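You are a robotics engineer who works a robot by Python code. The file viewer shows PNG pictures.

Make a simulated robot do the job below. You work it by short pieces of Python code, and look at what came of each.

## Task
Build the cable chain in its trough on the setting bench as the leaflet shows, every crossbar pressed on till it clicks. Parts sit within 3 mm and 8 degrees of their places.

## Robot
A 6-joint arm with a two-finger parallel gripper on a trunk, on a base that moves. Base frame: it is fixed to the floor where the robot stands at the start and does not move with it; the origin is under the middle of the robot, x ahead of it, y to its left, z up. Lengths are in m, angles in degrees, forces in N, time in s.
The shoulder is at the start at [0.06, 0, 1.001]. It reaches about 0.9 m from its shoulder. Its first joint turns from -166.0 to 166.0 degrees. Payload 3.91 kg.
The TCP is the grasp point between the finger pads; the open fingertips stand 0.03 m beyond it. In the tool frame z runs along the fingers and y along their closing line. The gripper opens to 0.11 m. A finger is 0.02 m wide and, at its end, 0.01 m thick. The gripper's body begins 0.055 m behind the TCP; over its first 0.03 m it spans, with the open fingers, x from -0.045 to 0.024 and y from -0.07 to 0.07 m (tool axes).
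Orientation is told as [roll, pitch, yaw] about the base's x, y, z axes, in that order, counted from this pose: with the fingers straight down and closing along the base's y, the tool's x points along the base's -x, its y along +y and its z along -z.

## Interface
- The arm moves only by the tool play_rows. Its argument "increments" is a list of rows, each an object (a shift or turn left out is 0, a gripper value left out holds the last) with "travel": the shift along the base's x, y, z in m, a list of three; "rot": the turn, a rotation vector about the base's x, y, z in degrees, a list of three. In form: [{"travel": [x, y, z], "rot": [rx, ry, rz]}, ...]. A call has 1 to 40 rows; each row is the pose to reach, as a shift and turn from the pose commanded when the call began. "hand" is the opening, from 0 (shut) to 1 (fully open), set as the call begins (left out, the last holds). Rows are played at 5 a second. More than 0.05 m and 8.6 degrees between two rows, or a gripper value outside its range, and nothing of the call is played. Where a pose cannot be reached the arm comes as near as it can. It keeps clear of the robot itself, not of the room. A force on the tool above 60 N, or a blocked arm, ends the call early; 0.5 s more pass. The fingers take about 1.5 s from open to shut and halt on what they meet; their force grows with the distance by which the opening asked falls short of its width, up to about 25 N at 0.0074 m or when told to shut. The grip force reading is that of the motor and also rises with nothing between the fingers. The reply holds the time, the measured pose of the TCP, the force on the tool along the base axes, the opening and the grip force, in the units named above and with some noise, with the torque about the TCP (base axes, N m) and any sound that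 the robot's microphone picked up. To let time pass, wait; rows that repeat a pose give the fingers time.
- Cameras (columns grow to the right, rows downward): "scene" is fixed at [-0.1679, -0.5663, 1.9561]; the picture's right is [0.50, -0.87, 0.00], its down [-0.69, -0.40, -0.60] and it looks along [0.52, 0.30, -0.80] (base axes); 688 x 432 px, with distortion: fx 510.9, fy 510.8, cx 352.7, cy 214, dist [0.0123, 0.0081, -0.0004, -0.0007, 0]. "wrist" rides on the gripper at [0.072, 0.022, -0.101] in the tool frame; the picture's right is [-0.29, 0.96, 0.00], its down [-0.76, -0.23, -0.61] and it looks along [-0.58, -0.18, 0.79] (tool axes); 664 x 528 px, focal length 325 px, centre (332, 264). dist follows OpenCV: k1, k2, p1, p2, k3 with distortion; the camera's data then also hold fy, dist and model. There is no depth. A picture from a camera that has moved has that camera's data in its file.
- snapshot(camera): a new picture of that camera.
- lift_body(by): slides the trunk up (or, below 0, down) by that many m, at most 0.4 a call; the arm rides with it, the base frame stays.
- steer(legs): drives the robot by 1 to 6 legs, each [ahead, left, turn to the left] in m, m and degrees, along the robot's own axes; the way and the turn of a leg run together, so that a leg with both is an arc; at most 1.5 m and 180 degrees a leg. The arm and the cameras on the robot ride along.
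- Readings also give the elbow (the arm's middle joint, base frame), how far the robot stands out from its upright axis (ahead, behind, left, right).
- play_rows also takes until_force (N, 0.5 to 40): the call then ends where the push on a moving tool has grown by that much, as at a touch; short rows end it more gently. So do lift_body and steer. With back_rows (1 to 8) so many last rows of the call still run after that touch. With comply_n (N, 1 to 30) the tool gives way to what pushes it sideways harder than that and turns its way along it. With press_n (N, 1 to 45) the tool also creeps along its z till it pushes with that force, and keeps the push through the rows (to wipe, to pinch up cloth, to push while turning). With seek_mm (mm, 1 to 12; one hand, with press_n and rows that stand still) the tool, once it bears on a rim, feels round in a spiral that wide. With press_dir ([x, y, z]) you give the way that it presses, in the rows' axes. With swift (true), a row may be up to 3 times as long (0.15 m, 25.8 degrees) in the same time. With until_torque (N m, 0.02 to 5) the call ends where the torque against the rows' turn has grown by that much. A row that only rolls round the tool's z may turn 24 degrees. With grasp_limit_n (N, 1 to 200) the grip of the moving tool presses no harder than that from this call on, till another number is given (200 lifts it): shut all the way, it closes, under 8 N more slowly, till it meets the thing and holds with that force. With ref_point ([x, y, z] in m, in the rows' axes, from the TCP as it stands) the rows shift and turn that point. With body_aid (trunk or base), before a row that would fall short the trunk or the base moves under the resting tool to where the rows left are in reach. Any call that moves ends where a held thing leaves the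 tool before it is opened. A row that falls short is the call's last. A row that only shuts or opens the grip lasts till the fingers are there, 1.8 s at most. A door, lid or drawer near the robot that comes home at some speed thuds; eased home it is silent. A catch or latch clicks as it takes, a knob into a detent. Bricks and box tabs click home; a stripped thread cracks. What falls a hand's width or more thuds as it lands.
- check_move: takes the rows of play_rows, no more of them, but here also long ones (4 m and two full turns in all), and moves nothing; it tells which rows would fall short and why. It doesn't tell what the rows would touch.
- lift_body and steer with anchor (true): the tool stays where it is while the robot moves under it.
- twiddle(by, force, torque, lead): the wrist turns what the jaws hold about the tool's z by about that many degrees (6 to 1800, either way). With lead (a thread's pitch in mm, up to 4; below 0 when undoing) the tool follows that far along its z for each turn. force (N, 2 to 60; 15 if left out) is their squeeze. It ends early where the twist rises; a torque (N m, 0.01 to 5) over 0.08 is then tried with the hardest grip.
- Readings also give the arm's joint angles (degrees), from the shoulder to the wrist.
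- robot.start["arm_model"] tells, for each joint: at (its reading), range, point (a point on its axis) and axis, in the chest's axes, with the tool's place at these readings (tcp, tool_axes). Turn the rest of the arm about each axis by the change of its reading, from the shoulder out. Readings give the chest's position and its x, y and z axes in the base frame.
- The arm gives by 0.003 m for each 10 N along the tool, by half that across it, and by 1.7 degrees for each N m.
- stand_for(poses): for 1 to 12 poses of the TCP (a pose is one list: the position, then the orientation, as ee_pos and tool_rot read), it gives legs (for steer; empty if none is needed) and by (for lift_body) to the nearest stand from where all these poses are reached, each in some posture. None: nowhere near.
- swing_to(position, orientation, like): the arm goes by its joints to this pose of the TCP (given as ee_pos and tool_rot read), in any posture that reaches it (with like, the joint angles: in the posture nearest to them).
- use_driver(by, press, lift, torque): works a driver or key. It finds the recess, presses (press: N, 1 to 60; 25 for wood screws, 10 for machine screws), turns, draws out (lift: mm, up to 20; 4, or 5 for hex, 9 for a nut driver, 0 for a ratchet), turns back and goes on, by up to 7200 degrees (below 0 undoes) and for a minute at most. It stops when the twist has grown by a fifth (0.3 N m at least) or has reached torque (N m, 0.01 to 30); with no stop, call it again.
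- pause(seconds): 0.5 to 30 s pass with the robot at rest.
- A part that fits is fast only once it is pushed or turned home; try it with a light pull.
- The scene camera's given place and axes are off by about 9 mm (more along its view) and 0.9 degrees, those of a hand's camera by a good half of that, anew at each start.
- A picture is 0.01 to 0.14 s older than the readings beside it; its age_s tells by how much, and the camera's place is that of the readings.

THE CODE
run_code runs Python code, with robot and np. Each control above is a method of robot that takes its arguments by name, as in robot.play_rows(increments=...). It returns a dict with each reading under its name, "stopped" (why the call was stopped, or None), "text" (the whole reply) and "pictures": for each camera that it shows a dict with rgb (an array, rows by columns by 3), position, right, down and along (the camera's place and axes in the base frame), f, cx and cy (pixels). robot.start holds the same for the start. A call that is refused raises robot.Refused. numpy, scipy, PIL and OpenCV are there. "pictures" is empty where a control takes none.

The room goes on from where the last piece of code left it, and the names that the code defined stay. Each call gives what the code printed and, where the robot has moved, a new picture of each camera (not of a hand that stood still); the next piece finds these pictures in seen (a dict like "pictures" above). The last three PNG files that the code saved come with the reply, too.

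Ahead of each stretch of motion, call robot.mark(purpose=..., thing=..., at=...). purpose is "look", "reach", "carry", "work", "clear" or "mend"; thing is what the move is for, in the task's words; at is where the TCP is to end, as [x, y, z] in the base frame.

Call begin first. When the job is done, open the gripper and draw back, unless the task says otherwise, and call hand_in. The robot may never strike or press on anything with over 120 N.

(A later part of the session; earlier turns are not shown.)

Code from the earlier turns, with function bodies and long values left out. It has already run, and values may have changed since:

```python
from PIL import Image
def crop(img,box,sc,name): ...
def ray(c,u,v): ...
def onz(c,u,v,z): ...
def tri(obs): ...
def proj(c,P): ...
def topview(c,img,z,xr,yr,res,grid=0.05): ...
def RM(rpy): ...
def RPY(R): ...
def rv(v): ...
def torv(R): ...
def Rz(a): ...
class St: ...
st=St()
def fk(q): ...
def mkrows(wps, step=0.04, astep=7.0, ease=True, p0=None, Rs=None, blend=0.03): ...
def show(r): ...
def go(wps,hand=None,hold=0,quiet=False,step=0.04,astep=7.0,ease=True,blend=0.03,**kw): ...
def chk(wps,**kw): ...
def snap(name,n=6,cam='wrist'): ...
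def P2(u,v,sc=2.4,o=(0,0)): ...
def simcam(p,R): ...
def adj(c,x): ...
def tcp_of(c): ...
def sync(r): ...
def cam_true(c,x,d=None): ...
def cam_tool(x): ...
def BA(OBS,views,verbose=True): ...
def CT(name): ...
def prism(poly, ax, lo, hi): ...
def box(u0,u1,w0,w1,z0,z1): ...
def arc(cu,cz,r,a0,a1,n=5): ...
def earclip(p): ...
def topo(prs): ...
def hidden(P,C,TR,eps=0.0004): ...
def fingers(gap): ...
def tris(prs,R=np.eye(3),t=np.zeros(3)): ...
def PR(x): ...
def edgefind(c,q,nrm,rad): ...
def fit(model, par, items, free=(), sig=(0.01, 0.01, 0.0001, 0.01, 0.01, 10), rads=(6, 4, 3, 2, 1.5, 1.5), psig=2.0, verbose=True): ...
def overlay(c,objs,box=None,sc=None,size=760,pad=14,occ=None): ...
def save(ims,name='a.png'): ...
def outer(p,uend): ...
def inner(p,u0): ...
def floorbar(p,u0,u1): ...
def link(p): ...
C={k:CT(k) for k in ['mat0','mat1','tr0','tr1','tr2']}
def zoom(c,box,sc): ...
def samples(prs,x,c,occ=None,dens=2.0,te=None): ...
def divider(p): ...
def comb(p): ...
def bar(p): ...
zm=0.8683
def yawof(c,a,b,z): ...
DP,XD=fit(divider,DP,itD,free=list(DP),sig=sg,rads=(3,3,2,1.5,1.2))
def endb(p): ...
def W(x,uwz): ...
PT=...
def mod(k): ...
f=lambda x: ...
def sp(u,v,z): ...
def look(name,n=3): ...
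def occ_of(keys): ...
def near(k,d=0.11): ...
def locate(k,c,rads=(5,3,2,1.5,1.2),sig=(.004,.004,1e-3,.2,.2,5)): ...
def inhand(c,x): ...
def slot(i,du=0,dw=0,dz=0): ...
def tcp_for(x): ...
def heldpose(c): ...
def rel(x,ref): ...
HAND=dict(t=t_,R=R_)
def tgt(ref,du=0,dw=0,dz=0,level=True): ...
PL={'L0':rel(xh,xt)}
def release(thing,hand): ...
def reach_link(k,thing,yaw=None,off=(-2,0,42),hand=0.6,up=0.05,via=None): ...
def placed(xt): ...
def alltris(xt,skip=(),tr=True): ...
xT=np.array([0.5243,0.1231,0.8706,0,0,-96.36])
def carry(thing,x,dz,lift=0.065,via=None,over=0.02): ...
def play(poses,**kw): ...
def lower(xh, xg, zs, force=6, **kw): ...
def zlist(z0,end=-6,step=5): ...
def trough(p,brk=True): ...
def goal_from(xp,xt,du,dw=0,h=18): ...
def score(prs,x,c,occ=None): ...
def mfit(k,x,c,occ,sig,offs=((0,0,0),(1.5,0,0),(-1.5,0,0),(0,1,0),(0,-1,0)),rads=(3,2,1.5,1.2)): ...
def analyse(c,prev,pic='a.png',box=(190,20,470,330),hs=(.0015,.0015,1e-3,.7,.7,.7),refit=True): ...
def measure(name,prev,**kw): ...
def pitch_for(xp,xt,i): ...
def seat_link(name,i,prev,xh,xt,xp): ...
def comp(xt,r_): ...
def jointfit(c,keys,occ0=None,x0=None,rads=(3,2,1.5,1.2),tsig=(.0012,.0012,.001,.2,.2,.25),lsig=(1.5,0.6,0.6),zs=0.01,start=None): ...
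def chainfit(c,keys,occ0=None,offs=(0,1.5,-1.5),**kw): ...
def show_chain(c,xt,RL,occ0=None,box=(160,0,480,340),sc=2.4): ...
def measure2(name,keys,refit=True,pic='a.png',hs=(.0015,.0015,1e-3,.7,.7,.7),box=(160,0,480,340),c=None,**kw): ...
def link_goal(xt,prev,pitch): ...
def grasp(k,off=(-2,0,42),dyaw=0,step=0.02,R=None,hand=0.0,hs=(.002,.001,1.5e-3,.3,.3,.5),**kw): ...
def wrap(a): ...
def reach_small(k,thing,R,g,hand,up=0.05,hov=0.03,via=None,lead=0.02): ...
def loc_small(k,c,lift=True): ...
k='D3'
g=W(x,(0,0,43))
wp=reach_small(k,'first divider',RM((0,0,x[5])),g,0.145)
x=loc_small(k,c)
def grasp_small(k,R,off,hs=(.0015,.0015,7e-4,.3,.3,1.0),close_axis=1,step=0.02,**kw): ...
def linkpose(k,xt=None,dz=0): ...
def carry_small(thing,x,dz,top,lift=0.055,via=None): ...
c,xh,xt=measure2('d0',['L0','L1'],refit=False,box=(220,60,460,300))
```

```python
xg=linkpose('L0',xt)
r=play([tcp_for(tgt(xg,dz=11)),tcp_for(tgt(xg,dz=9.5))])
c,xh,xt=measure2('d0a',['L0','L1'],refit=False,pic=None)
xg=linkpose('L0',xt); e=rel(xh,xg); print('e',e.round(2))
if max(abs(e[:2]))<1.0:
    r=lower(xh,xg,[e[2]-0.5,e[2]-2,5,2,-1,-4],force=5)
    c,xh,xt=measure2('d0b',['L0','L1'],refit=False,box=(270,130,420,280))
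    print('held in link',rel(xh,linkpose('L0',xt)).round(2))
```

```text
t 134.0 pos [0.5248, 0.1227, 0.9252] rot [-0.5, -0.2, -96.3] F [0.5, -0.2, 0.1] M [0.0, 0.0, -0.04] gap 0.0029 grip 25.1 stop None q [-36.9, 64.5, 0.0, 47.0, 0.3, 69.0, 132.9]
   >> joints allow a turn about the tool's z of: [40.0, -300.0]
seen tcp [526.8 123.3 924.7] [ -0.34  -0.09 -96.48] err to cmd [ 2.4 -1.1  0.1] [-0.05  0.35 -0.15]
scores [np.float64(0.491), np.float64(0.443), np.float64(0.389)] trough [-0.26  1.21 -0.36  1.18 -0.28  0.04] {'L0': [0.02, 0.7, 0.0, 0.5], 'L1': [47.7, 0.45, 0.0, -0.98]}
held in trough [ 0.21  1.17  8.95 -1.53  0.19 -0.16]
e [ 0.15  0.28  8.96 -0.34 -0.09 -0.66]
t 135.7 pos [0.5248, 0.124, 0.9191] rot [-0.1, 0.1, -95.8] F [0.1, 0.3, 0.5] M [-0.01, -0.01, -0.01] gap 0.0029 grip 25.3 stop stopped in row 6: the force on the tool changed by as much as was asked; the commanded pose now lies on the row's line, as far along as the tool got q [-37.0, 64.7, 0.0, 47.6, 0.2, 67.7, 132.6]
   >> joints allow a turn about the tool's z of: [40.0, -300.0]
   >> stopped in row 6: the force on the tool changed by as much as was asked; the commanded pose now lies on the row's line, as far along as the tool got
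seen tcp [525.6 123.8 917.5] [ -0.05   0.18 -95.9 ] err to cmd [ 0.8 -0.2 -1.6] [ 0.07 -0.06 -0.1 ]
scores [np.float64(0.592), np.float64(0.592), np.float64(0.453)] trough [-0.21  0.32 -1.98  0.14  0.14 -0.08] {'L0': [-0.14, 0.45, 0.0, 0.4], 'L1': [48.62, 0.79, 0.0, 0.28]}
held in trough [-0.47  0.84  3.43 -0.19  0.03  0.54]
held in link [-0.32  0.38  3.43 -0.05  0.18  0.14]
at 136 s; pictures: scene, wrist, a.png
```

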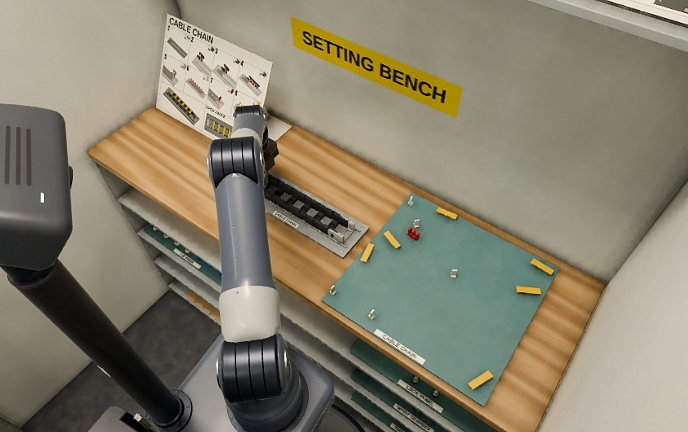

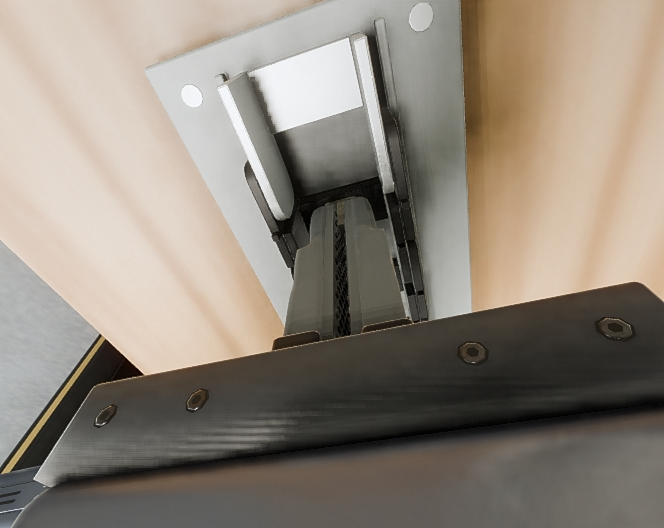

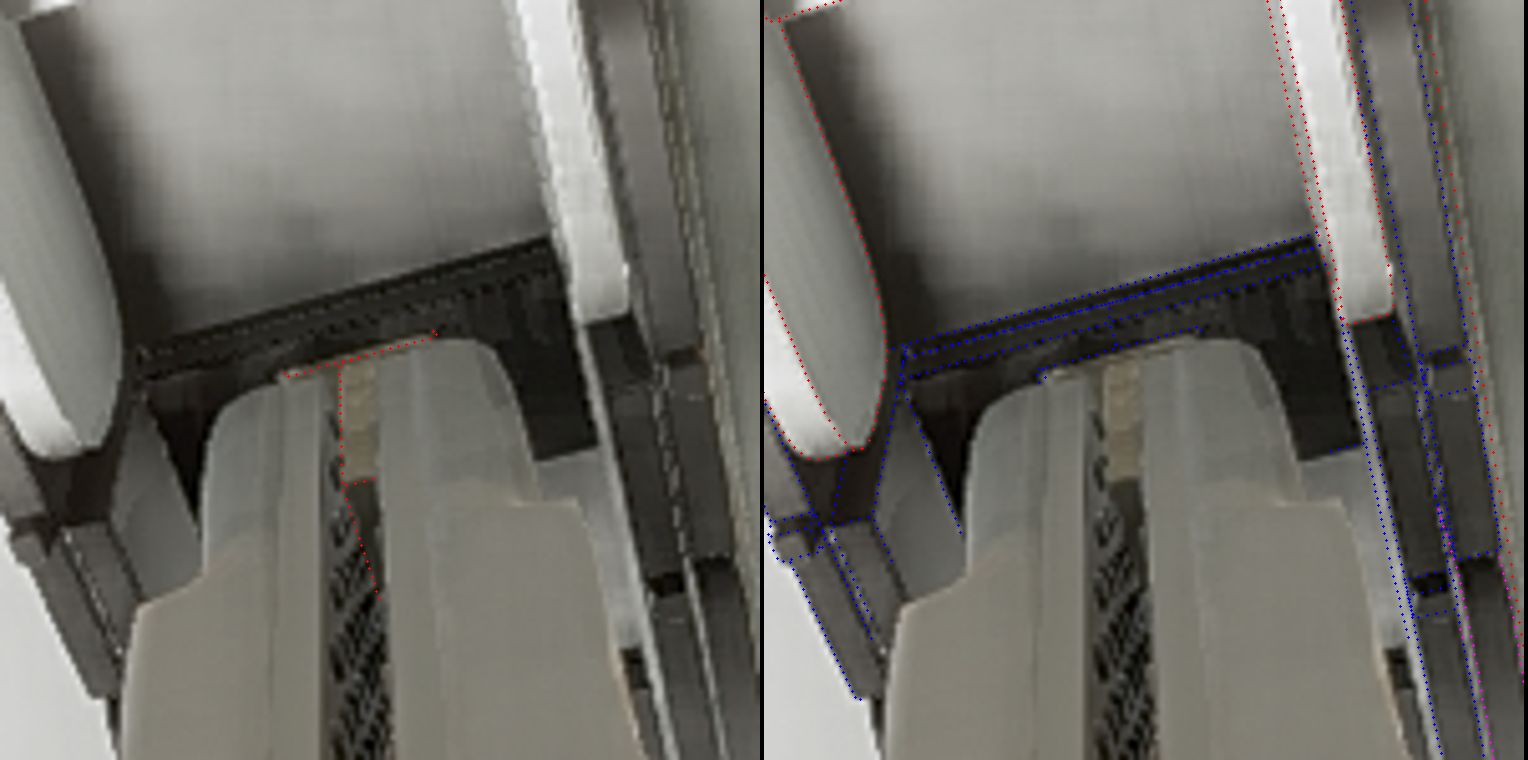

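```python
DONE={'D0':'L0'}
def put(k,ref,dz): PL[k]=PL[ref]+np.array([0,0,dz,0,0,0])
put('Da','L0',3)
def next_small(k,thing,yaw,off=(0,0,43),hand=0.127,up=0.045,hov=0.03,R=None,via=None):
    x=np.array(PT[k],float); x[2]=zm; x[3:5]=0; g=W(x,off); R=RM((0,0,yaw)) if R is None else R
    wp=reach_small(k,thing,R,g,hand,up=up,hov=hov,via=via)
    r=go(wp,hand=hand,blend=0.015)
    c=look('h'+k); x=loc_small(k,c); save([overlay(c,[(mod(k),x)],size=500)],'c.png'); return c,x
r=release('first divider',0.127)
k='D6'; c,x=next_small(k,'second divider',PT[k][5])
```

```text
t 139.8 pos [0.3308, -0.2182, 0.9432] rot [-0.1, -0.1, -7.8] F [0.0, -0.2, -1.0] M [-0.01, -0.01, -0.01] gap 0.0137 grip 0.1 stop None q [-5.5, 25.5, 0.0, 119.0, 0.0, 35.4, 13.1]
   >> joints allow a turn about the tool's z of: [160.0, -180.0]
seen tcp [ 331.2 -218.8  944.1] [ 0.05 -0.08 -7.86] err to cmd [-0.5 -1.1  2.8] [ 0.04 -0.09  0.17]
D6 scores [(0.622, [-0.9, -1.2, 1.8]), (0.622, [-0.9, -1.2, 1.8]), (0.621, [-0.9, -1.2, 1.8]), (0.621, [-0.8, -1.2, 1.7]), (0.36, [-0.2, 4.0, -0.0])]
D6 [ 330.6 -218.8  869.4] [ 0.2 -0.  -8.2]
at 140 s; pictures: scene, wrist, c.png
```

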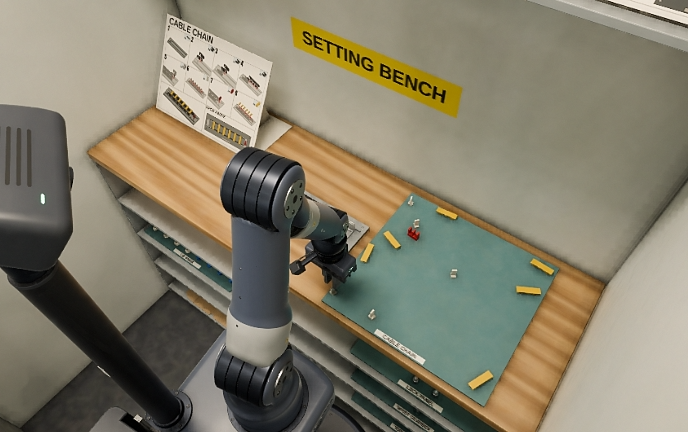

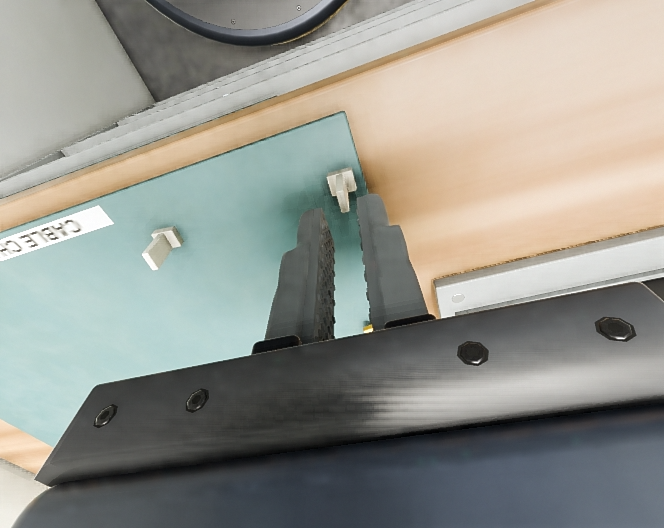

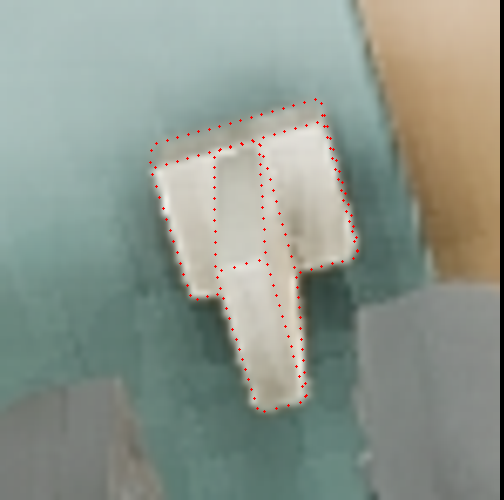

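```python
c,xh=grasp_small(k,RM((0,0,x[5])),(0,0,43)); HAND['t']=HAND['t1']*[1,0,1]
r=carry_small('second divider',linkpose('L1',dz=3),9.5,46)
c,xh,xt=measure2('d1',['L0','L1','L2'],refit=False,box=(220,20,460,260))
print('held in link',rel(xh,linkpose('L1',xt)).round(2))
```

```text
seen tcp [ 331.4 -216.2  911.7] [-0.03  0.06 -8.39] err to cmd [ 0.8  2.6 -0.7] [-0.02  0.06 -0.18]
D6 scores [(0.732, [-0.5, 1.5, -0.5]), (0.732, [-0.5, 1.5, -0.4]), (0.432, [1.8, 1.1, -0.8]), (0.319, [-0.7, 0.5, 0.1]), (0.313, [-0.4, -1.8, -0.7])]
before [ 0.82 -1.23 42.79] force [0.9, -0.4, 0.1]
t 141.5 pos [0.3312, -0.2174, 0.913] rot [-0.1, 0.1, -8.3] F [0.0, -0.9, 0.0] M [0.01, -0.01, -0.01] gap 0.0029 grip 25.1 stop None q [-5.9, 31.0, 0.0, 119.7, -0.3, 29.3, 14.3]
   >> mean force: [0.19, -0.25, 0.03]
   >> joints allow a turn about the tool's z of: [160.0, -180.0]
seen tcp [ 331.  -216.2  911.4] [-0.06  0.08 -8.39] err to cmd [-0.4  0.  -0.3] [-0.03  0.02 -0.  ]
D6 scores [(0.678, [0.7, 0.2, -0.0]), (0.669, [0.6, 0.2, 0.1]), (0.412, [-1.4, 0.4, -0.4])]
in hand [ 0.15  0.21 42.82] [ 0.08  0.02 -0.28]
t 145.7 pos [0.518, 0.0727, 0.928] rot [0.1, -0.3, -96.1] F [0.4, -0.9, 0.5] M [0.0, 0.0, 0.0] gap 0.0029 grip 24.8 stop None q [-33.5, 58.6, 0.0, 58.5, -0.3, 62.9, 129.5]
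   >> joints allow a turn about the tool's z of: [40.0, -300.0]
seen tcp [519.1  73.7 925.8] [  0.2   -0.2  -96.15] err to cmd [-0.6 -0.9 -1. ] [-0.22 -0.18 -0.06]
scores [np.float64(0.548), np.float64(0.492), np.float64(0.45)] trough [-1.06  0.67 -2.05  0.46 -0.01 -0.24] {'L0': [-0.44, 0.23, -0.0, 0.47], 'L1': [47.97, 0.82, 0.0, 0.79], 'L2': [96.16, 0.75, 0.0, -0.45]}
held in trough [50.75  0.13 13.51 -0.26 -0.19  0.45]
held in link [ 2.76 -0.83 13.5   0.2  -0.2  -0.34]
at 146 s; pictures: scene, wrist, b.png, a.png
```

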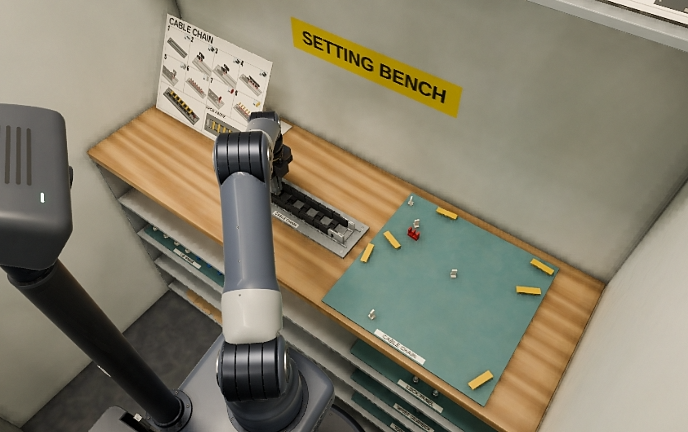

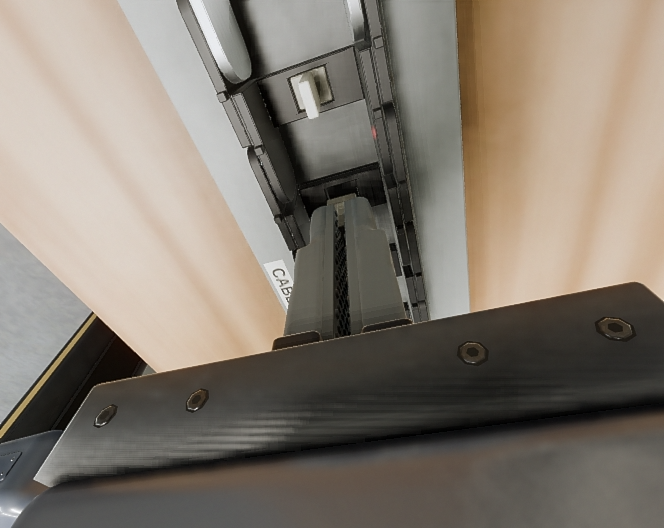

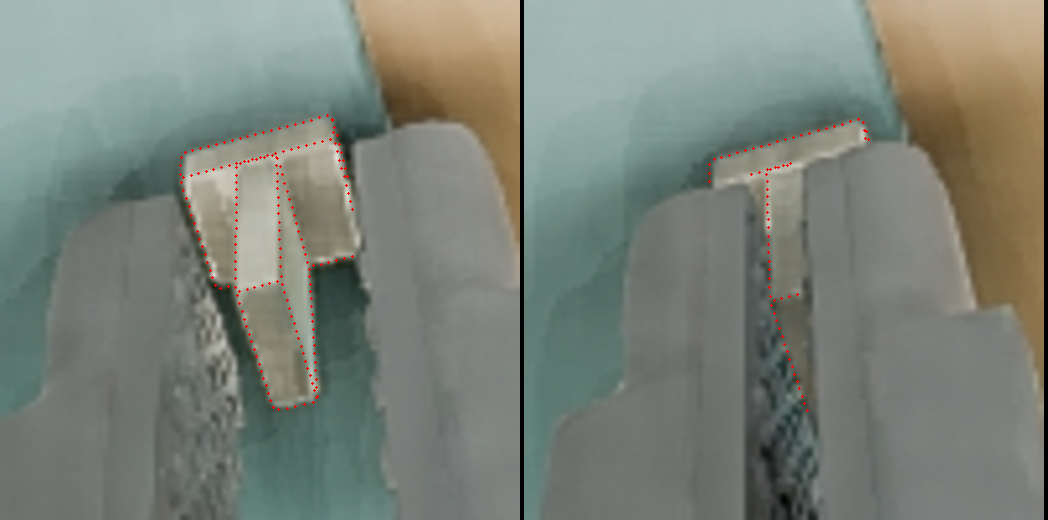

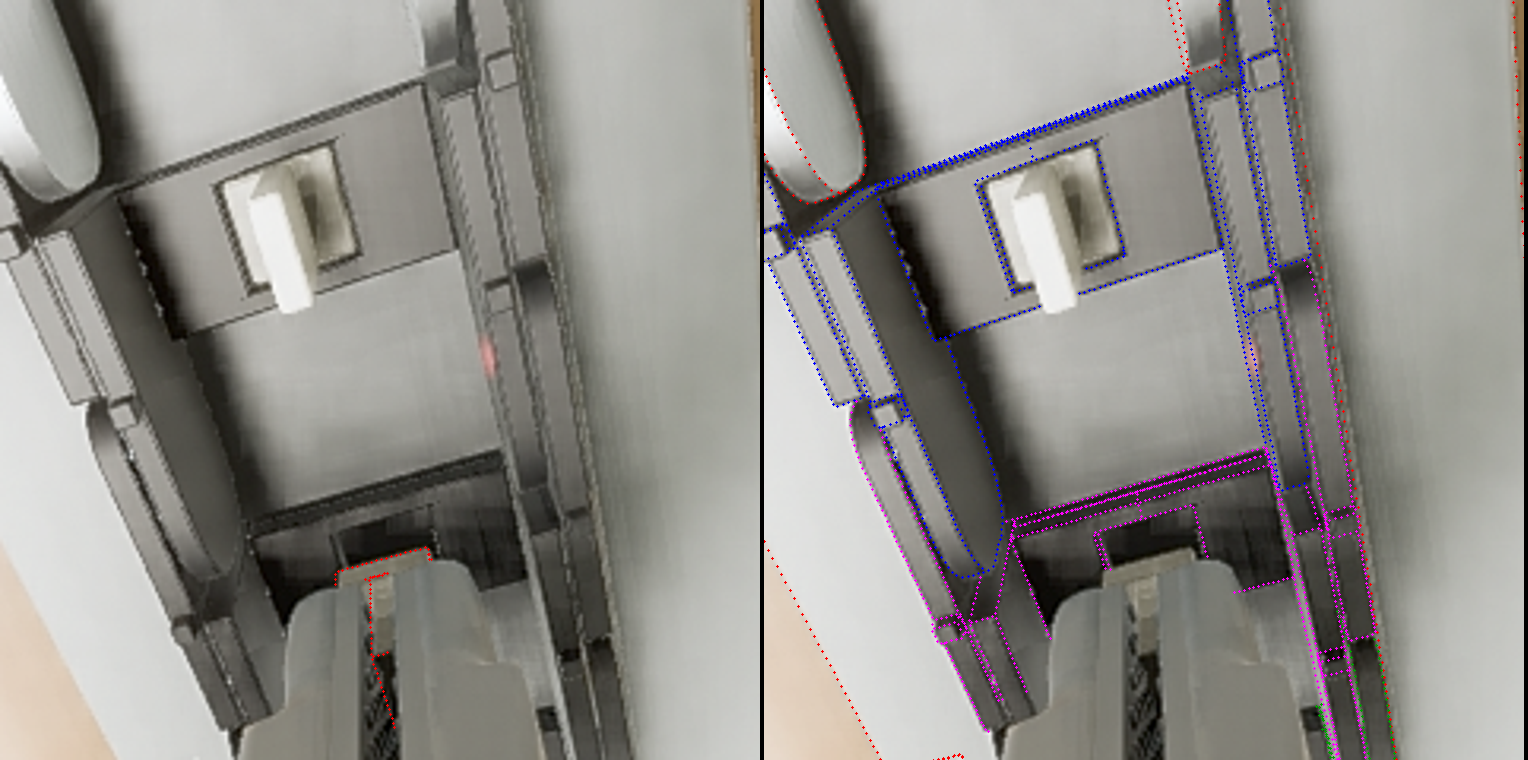

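```python
def insert(name,lk,keys,xh,xt,zc=9.5,box=(220,20,460,260)):
    xg=linkpose(lk,xt); e=rel(xh,xg)
    for it in range(3):
        if max(abs(e[:2]))<(0.7 if it==0 else 1.0): break
        z=min(e[2],zc) if e[2]>8.5 else 9
        r=play([tcp_for(tgt(xg,dz=(e[2]+z)/2)),tcp_for(tgt(xg,dz=z))])
        c,xh,xt=measure2(name+'a%d'%it,keys,refit=False,pic=None)
        xg=linkpose(lk,xt); e=rel(xh,xg); print('e',e.round(2))
    r=lower(xh,xg,[e[2]-0.5,e[2]-2]+list(np.linspace(e[2]-2,-4,5)[1:]),force=5)
    c,xh,xt=measure2(name+'b',keys,refit=False,box=box)
    print('held in link',rel(xh,linkpose(lk,xt)).round(2)); return c,xh,xt
c,xh,xt=insert('d1','L1',['L0','L1','L2'],xh,xt)
```

```text
t 146.4 pos [0.5201, 0.0755, 0.9235] rot [-0.2, 0.1, -95.6] F [0.8, -0.4, 1.0] M [0.01, -0.02, 0.01] gap 0.0029 grip 24.7 stop None q [-33.5, 59.4, 0.0, 57.6, 0.3, 63.0, 128.8]
   >> joints allow a turn about the tool's z of: [40.0, -300.0]
seen tcp [520.5  75.  923.5] [ -0.14   0.13 -95.53] err to cmd [ 0.2 -1.2  1.7] [0.14 0.13 0.27]
scores [np.float64(0.552), np.float64(0.537), np.float64(0.454)] trough [ 0.71  0.52 -0.54  0.58  0.04 -0.19] {'L0': [-0.37, 0.28, -0.01, 0.45], 'L1': [48.06, 0.93, 0.0, 0.94], 'L2': [96.67, 1.33, 0.0, 0.29]}
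held in trough [47.26  1.21  9.75 -0.72  0.09  1.01]
e [-0.8   0.2   9.75 -0.14  0.13  0.07]
t 147.9 pos [0.5193, 0.0755, 0.9201] rot [0.1, 0.0, -95.6] F [0.0, 3.3, 0.6] M [0.09, -0.01, -0.03] gap 0.0029 grip 24.6 stop stopped in row 5: the force on the tool changed by as much as was asked; the commanded pose now lies on the row's line, as far along as the tool got q [-33.6, 59.6, 0.0, 58.0, -0.1, 62.2, 129.0]
   >> joints allow a turn about the tool's z of: [40.0, -300.0]
   >> stopped in row 5: the force on the tool changed by as much as was asked; the commanded pose now lies on the row's line, as far along as the tool got
seen tcp [518.8  75.9 918.9] [  0.23  -0.07 -95.72] err to cmd [-0.5  0.4 -1.2] [-0.08 -0.12 -0.12]
scores [np.float64(0.542), np.float64(0.539), np.float64(0.395)] trough [-0.15 -0.8  -0.58  0.32 -0.19 -0.29] {'L0': [-0.32, 0.36, -0.0, 0.23], 'L1': [46.88, 0.77, -0.0, 0.49], 'L2': [96.22, 1.17, 0.0, 0.57]}
held in trough [47.59  1.02  5.01 -0.09  0.13  0.93]
held in link [ 0.7   0.21  5.01  0.23 -0.07  0.44]
at 148 s; pictures: scene, wrist, a.png
```

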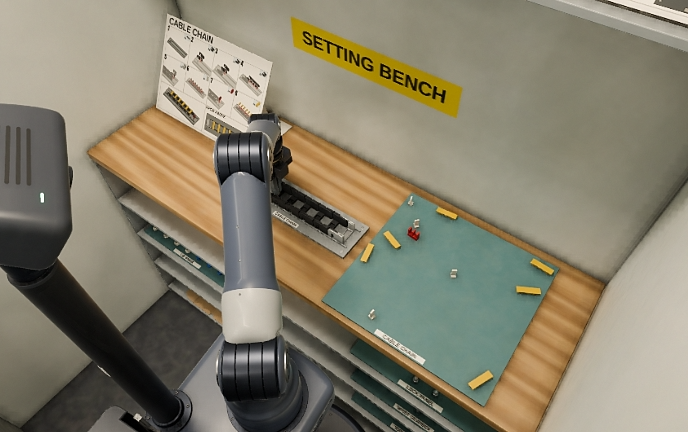

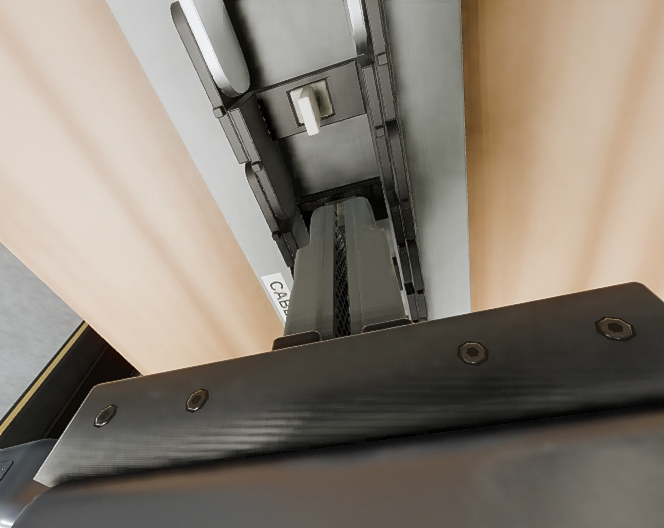

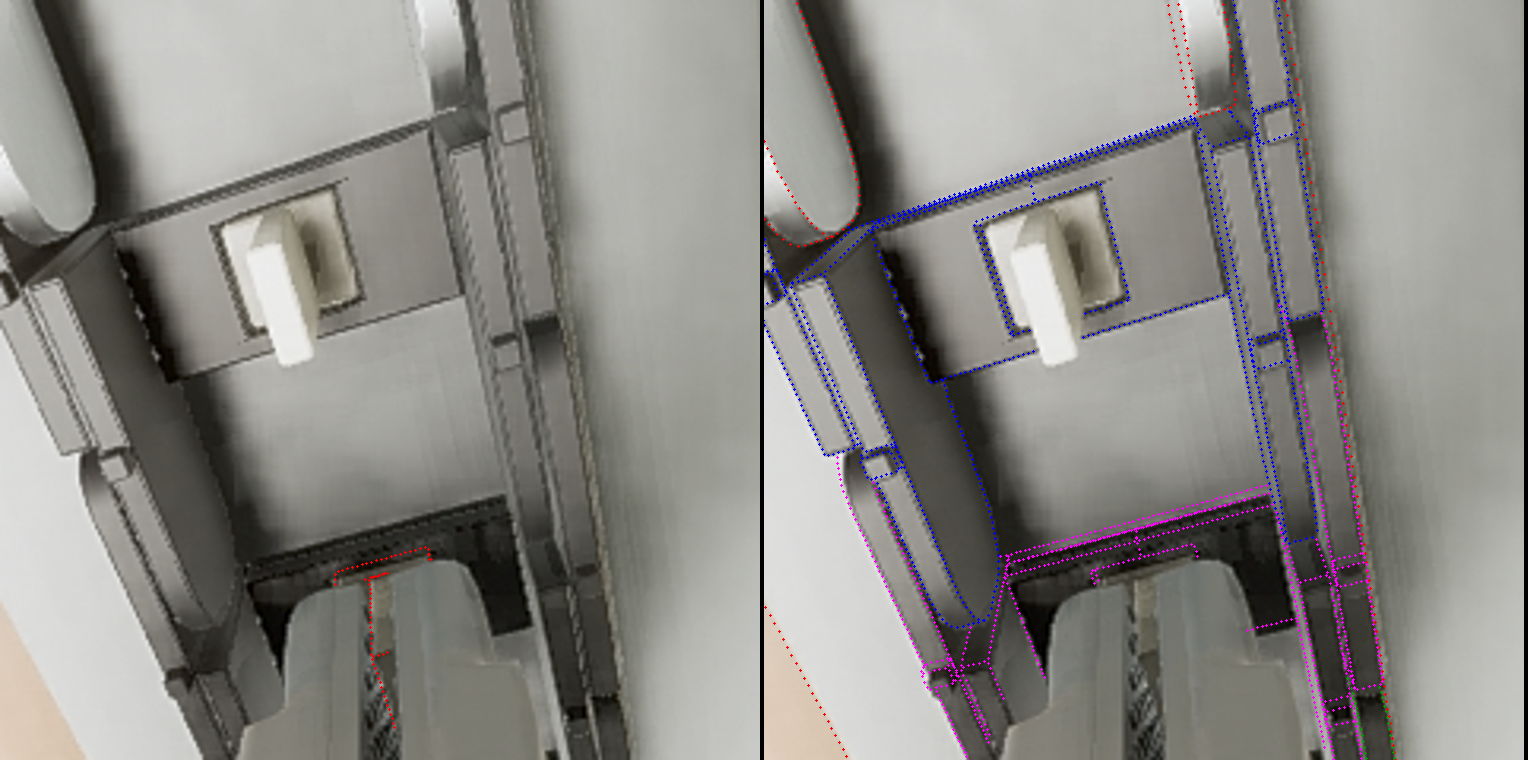

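```python
def gz(c,box,sc,g=0.55):
    im=Image.fromarray((255*(c['rgb']/255.)**g).astype(np.uint8)).crop(box); return np.array(im.resize((int(im.width*sc),int(im.height*sc)),Image.BICUBIC))
save([gz(C[n_],(305,175,385,245),6.5) for n_ in ('d0b','d1a0','d1b')])
oc=tris(mod('D'),PR(xh),xh[:3])
PL['L1'][0]=48.1
xt2,RL=chainfit(c,['L0','L1','L2'],oc,offs=(0,),rads=(1.5,1.2)); print(rel(xh,comp(xt2,RL['L1'])).round(2))
```

```text
scores [np.float64(0.384)] trough [-0.34 -0.39  0.31  0.23  0.   -0.17] {'L0': [-0.17, 0.6, -0.0, 0.18], 'L1': [47.95, 1.04, 0.0, 0.28], 'L2': [95.63, 1.43, 0.0, 0.22]}
[-0.19 -0.54  4.28 -0.   -0.07  0.53]
at 148 s; pictures: a.png
```

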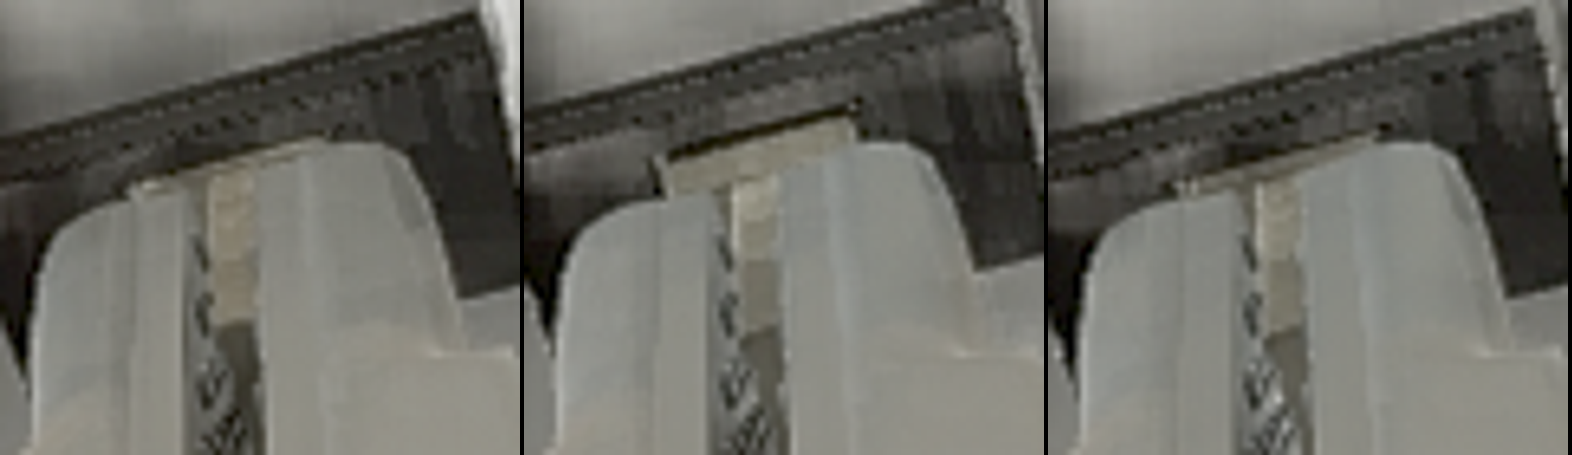

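```python
PL['L0']=np.array([-0.2,0.4,0,0,0,0.3]); PL['L1']=np.array([48,0.9,0,0,0,0.4]); PL['L2']=np.array([96,1.0,0,0,0,0.0])
put('Db','L1',3)
r=release('second divider',0.127); show(r)
k='D5'; PT[k][5]=wrap(PT[k][5]-180); c,x=next_small(k,'third divider',PT[k][5])
```

```text
t 148.5 pos [0.5193, 0.0741, 0.9196] rot [0.1, -0.1, -95.6] F [0.2, 0.3, 1.1] M [0.01, -0.03, -0.01] gap 0.014 grip 0.0 stop None q [-33.5, 59.5, 0.0, 58.3, -0.1, 62.1, 129.0]
   >> mean force: [0.02, 1.17, -0.02]
   >> joints allow a turn about the tool's z of: [40.0, -300.0]
t 152.9 pos [0.3188, -0.3319, 0.9428] rot [-0.3, 0.2, -12.9] F [-0.1, -0.2, 0.4] M [0.02, 0.0, 0.0] gap 0.014 grip 0.1 stop None q [16.0, 25.8, 0.0, 119.0, -0.5, 35.4, -2.7]
   >> joints allow a turn about the tool's z of: [170.0, -170.0]
seen tcp [ 319.8 -330.9  942.9] [ -0.23   0.3  -13.09] err to cmd [-1.4 -0.4  1.6] [-0.16  0.35 -0.25]
D5 scores [(0.611, [-0.5, -1.3, 1.8]), (0.611, [-0.5, -1.3, 1.8]), (0.61, [-0.5, -1.3, 1.8]), (0.61, [-0.5, -1.3, 1.7]), (0.312, [0.1, 4.0, 0.0])]
D5 [ 320.5 -331.6  869.4] [  0.1  -0.  -11.6]
at 153 s; pictures: scene, wrist, c.png
```

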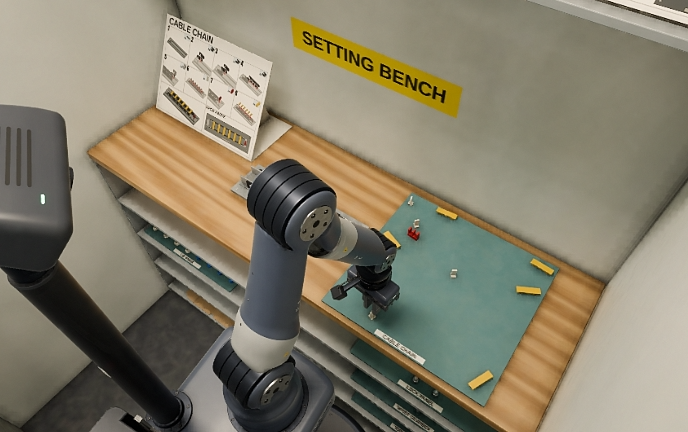

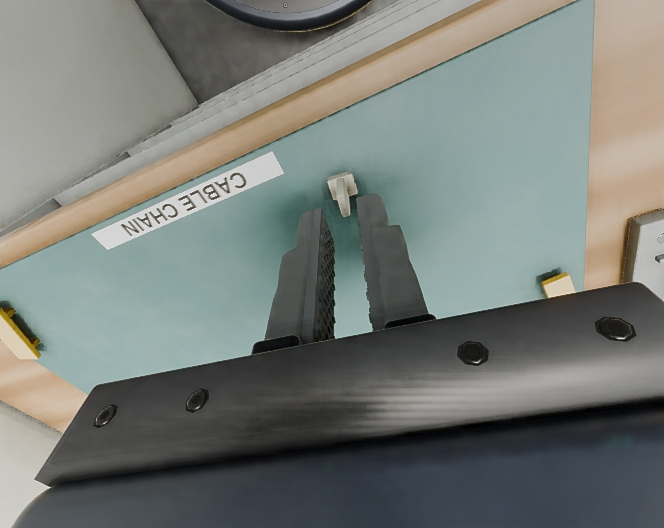

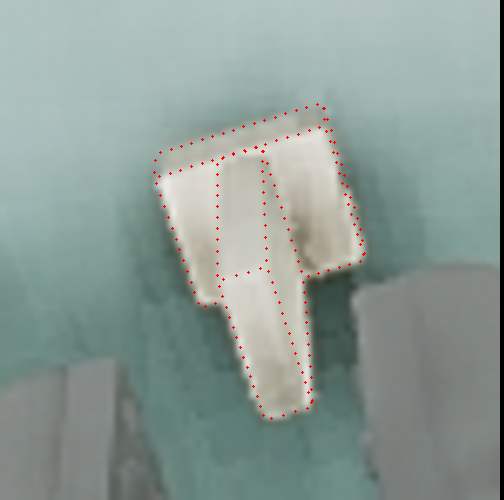

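```python
zm=0.8675
items=[]
for nm,p0,yw in [('hD3',(418.5,-237.2),-21.5),('oD3',(417,-238),-21.5),('hD6',(330.6,-218.8),-8.2),('oD6',(330.3,-217.3),-8.2),('hD5',(320.5,-331.6),-11.6),('hLb',(331.7,-217.7),-8),('hLb',(321.2,-330.5),-12),('hLa',(321.8,-331.8),-12),('hE',(518,-457),115),('hLe',(613.4,-310.5),131.8)]:
    x0=np.array([p0[0]/1000,p0[1]/1000,zm,0,0,yw]); x0=mfit('D',x0,C[nm],None,(.003,.003,1e-5,.05,.05,3),offs=((0,0,0),(1.5,0,0),(-1.5,0,0),(0,1.5,0),(0,-1.5,0))); x0[2]=zm; items.append(dict(x=x0,cams=[C[nm]]))
DP1,X=fit(divider,DP,items,free=list(DP),sig=(.003,.003,3e-4,.05,.05,3),rads=(2,1.5,1.2,1.2),psig=1); DP.update(DP1)
x=loc_small(k,c)
```

```text
D scores [(0.621, [0.0, -0.0, 0.0]), (0.621, [0.0, -0.0, 0.0]), (0.621, [0.0, -0.0, 0.0]), (0.621, [0.0, -0.0, 0.0]), (0.369, [-1.8, 0.1, 0.0])]
D scores [(0.615, [0.7, -0.2, 0.0]), (0.615, [0.7, -0.2, 0.0]), (0.615, [0.7, -0.2, 0.0]), (0.394, [-1.5, -0.0, 0.0]), (0.25, [0.7, 1.0, 0.0])]
D scores [(0.568, [0.8, -0.2, 0.0]), (0.568, [0.8, -0.2, 0.0]), (0.568, [0.8, -0.2, 0.0]), (0.568, [0.8, -0.2, 0.0]), (0.321, [-1.0, -0.2, 0.0])]
D scores [(0.7, [0.8, -0.2, 0.0]), (0.7, [0.8, -0.2, 0.0]), (0.7, [0.8, -0.2, 0.0]), (0.438, [-1.4, -0.1, 0.0]), (0.329, [0.8, 0.5, 0.0])]
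D scores [(0.562, [0.8, -0.3, 0.0]), (0.562, [0.8, -0.3, 0.0]), (0.562, [0.8, -0.3, 0.0]), (0.562, [0.7, -0.2, 0.0]), (0.338, [-1.1, -0.2, 0.0])]
D scores [(0.668, [0.1, 0.1, -0.0]), (0.668, [0.1, 0.1, -0.0]), (0.668, [0.1, 0.1, -0.0]), (0.668, [0.1, 0.1, -0.0]), (0.395, [-1.2, 0.1, -0.0])]
D scores [(0.638, [0.2, -0.1, 0.0]), (0.638, [0.2, -0.1, 0.0]), (0.638, [0.2, -0.1, 0.0]), (0.638, [0.2, -0.1, 0.0]), (0.363, [-1.5, -0.1, 0.0])]
D scores [(0.501, [-0.2, -0.3, -0.0]), (0.501, [-0.2, -0.3, -0.0]), (0.363, [0.4, -0.3, -0.0]), (0.321, [-1.1, -0.3, -0.0]), (0.187, [-0.2, 1.4, -0.0])]
D scores [(0.418, [-0.1, 0.2, 0.0]), (0.416, [-0.1, 0.2, 0.0]), (0.416, [-0.1, 0.2, 0.0]), (0.416, [-0.1, 0.2, 0.0]), (0.408, [-0.1, 0.2, 0.0])]
D scores [(0.646, [-0.1, -0.1, -0.0]), (0.555, [-0.1, 0.1, -0.0]), (0.43, [-1.7, -0.1, -0.0]), (0.401, [2.2, -0.1, -0.0]), (0.191, [-0.1, -1.5, -0.0])]
{'bu': 5.94, 'bw': 7.01, 'bh': 4.79, 'fu': 5.84, 'fw': 1.9, 'H': 26.74}
pose [ 418.5 -237.3  867.5] [  0.   -0.  -21.6] n 1220 cost 0.43
pose [ 417.4 -238.4  867.9] [  0.   0. -22.] n 1220 cost 0.43
pose [ 331.3 -219.1  867.8] [ 0.   0.  -8.3] n 1220 cost 0.43
pose [ 331.  -217.6  867.7] [ 0.1  0.  -9.2] n 1220 cost 0.43
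pose [ 321.1 -332.   867.8] [  0.    0.  -11.6] n 1220 cost 0.43
pose [ 331.9 -217.6  867.3] [ 0.   0.  -8.2] n 1220 cost 0.43
pose [ 321.4 -330.7  867.4] [ -0.    0.  -12.7] n 1220 cost 0.43
pose [ 321.6 -332.   867.2] [  0.  -0. -12.] n 1220 cost 0.43
pose [ 517.9 -457.2  867.4] [ -0.    0.  116.8] n 1220 cost 0.43
pose [ 613.4 -310.4  867.2] [  0.    0.  130.8] n 1220 cost 0.43
D5 scores [(0.63, [0.3, -0.1, 2.0]), (0.63, [0.3, -0.1, 2.0]), (0.63, [0.3, -0.1, 2.0]), (0.629, [0.3, -0.1, 2.0]), (0.364, [-1.4, -0.1, 1.5])]
D5 [ 320.7 -331.8  868.8] [  0.2   0.  -11.7]
at 153 s; pictures: none, as the robot has not moved
```

```python
zm=0.868
c,xh=grasp_small(k,RM((0,0,x[5])),(0,0,43)); HAND['t']=HAND['t1']*[1,0,1]
r=carry_small('third divider',linkpose('L2',dz=3),9.0,46)
c,xh,xt=measure2('d2',['L1','L2','L3'],refit=False,box=(220,20,460,260))
print('held in link',rel(xh,linkpose('L2',xt)).round(2))
```

```text
seen tcp [ 322.8 -333.9  911.5] [  0.36  -0.36 -11.47] err to cmd [ 2.1 -2.1 -0.3] [ 0.28 -0.42  0.23]
D5 scores [(0.66, [-0.6, -0.4, 0.8]), (0.659, [-0.6, -0.5, 0.8]), (0.659, [-0.6, -0.5, 0.8]), (0.485, [1.8, -0.7, 0.3]), (0.253, [0.0, 2.2, -0.6])]
before [ 3.33  0.96 41.85] force [-0.2, 0.3, -0.5]
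t 154.6 pos [0.3241, -0.333, 0.9112] rot [0.3, -0.4, -11.6] F [1.1, -0.3, 0.0] M [0.02, 0.0, -0.03] gap 0.0027 grip 24.9 stop None q [16.6, 31.5, 0.0, 119.3, 0.7, 28.8, -5.9]
   >> mean force: [-0.16, -0.21, 0.3]
   >> joints allow a turn about the tool's z of: [170.0, -160.0]
seen tcp [ 323.2 -333.8  911.3] [  0.33  -0.38 -11.46] err to cmd [ 0.3  0.1 -0.3] [-0.03 -0.02  0.01]
D5 scores [(0.619, [-0.2, 0.2, 0.2]), (0.614, [-0.2, 0.2, 0.0]), (0.613, [-0.2, 0.2, 0.0])]
in hand [ 3.57  0.16 41.67] [ 0.34  0.23 -0.35]
t 159.5 pos [0.5164, 0.024, 0.9255] rot [-0.1, 0.1, -96.3] F [0.2, 0.4, 0.0] M [-0.03, 0.0, -0.03] gap 0.0029 grip 24.7 stop None q [-29.4, 55.1, 0.0, 66.1, 0.2, 58.7, 125.4]
   >> joints allow a turn about the tool's z of: [40.0, -290.0]
seen tcp [514.5  24.4 924.6] [ -0.14   0.23 -96.35] err to cmd [ 0.2  0.4 -0.6] [0.25 0.11 0.01]
scores [np.float64(0.505), np.float64(0.449), np.float64(0.411)] trough [ 0.27 -1.3   1.18  0.28  0.08  0.16] {'L1': [47.87, 1.31, 0.0, -0.42], 'L2': [95.68, 1.02, 0.0, 0.15], 'L3': [143.13, 0.23, -0.0, -0.25]}
held in trough [95.14  2.15 10.36 -0.42  0.15 -0.15]
held in link [-0.52  1.08 10.37 -0.14  0.24 -0.29]
at 160 s; pictures: scene, wrist, b.png, a.png
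```

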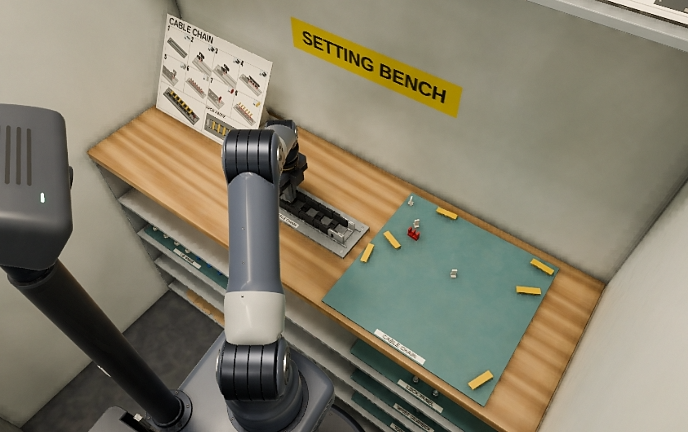

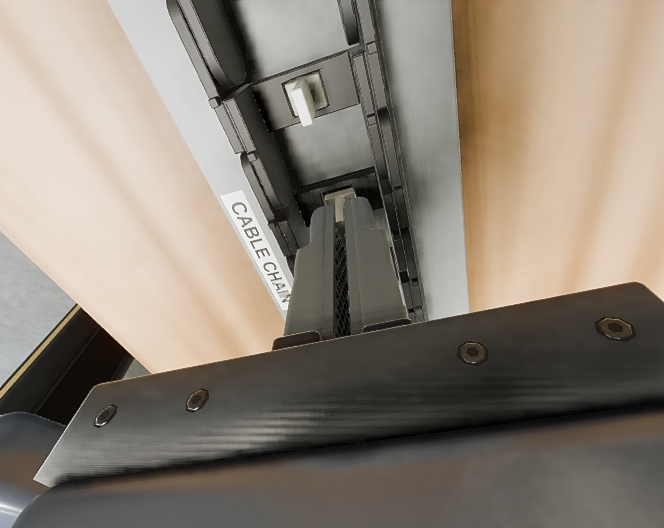

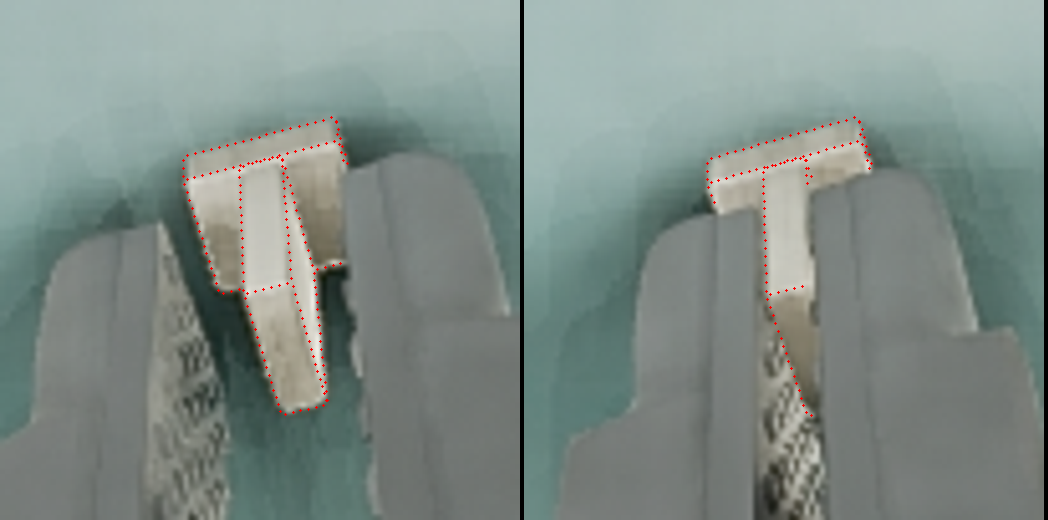

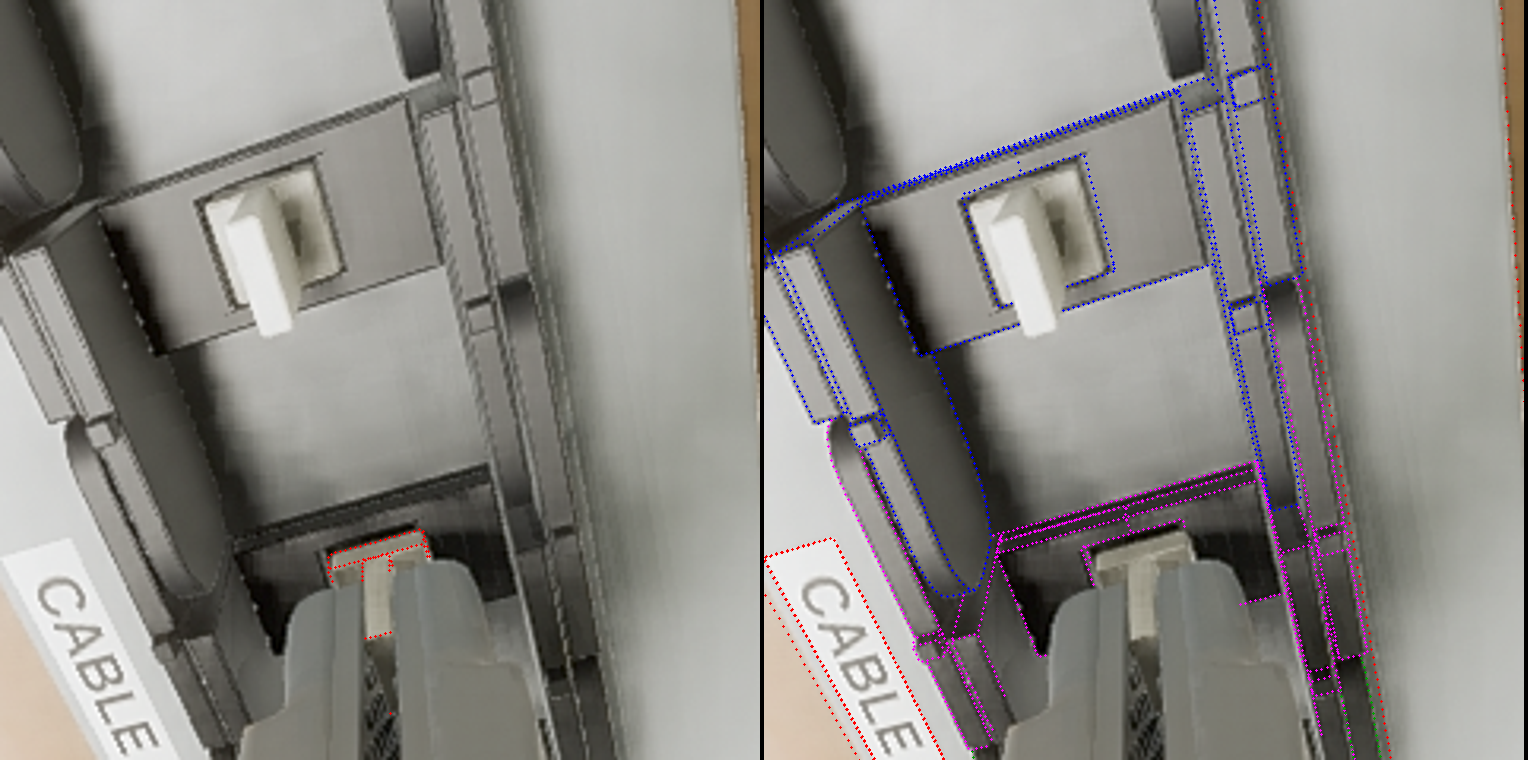

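```python
c,xh,xt=insert('d2','L2',['L1','L2','L3'],xh,xt)
save([gz(c,(295,165,395,255),6.5)],'b.png')
```

```text
t 160.2 pos [0.5129, 0.0237, 0.9241] rot [-0.2, 0.0, -96.3] F [0.5, -0.5, 0.0] M [0.02, 0.0, 0.0] gap 0.0029 grip 24.6 stop None q [-29.3, 55.1, 0.0, 66.5, 0.2, 58.5, 125.4]
   >> joints allow a turn about the tool's z of: [40.0, -290.0]
seen tcp [514.9  23.4 924. ] [ -0.08   0.15 -96.44] err to cmd [ 1.6 -0.8  0.3] [ 0.16  0.06 -0.39]
scores [np.float64(0.572), np.float64(0.533), np.float64(0.444)] trough [ 0.31  0.5   0.5  -0.17  0.03 -0.02] {'L1': [47.83, 0.46, 0.0, -0.15], 'L2': [95.82, 0.35, -0.0, -0.07], 'L3': [143.71, -0.04, -0.0, -0.17]}
held in trough [96.13  1.1  10.45  0.1   0.12 -0.07]
e [ 0.31  0.79 10.45 -0.08  0.15  0.  ]
t 161.8 pos [0.5126, 0.0253, 0.9177] rot [0.2, -0.4, -96.4] F [-0.6, 0.2, 0.0] M [0.01, 0.01, -0.01] gap 0.0029 grip 24.8 stop stopped in row 5: the force on the tool changed by as much as was asked; the commanded pose now lies on the row's line, as far along as the tool got q [-29.8, 55.7, 0.0, 66.5, -0.5, 57.9, 126.2]
   >> joints allow a turn about the tool's z of: [40.0, -290.0]
   >> stopped in row 5: the force on the tool changed by as much as was asked; the commanded pose now lies on the row's line, as far along as the tool got
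seen tcp [512.8  27.1 917.3] [  0.18  -0.31 -96.48] err to cmd [ 0.2  1.8 -0.4] [ 0.09  0.01 -0.08]
scores [np.float64(0.556), np.float64(0.492), np.float64(0.454)] trough [-0.87  0.1   0.26 -0.04  0.22 -0.33] {'L1': [47.45, 0.3, 0.0, 0.04], 'L2': [95.19, 0.02, -0.01, 0.15], 'L3': [143.65, 0.39, -0.0, 0.15]}
held in trough [94.23 -0.26  4.25  0.22 -0.53  0.21]
held in link [-0.94 -0.28  4.26  0.18 -0.31  0.05]
at 162 s; pictures: scene, wrist, a.png, b.png
```

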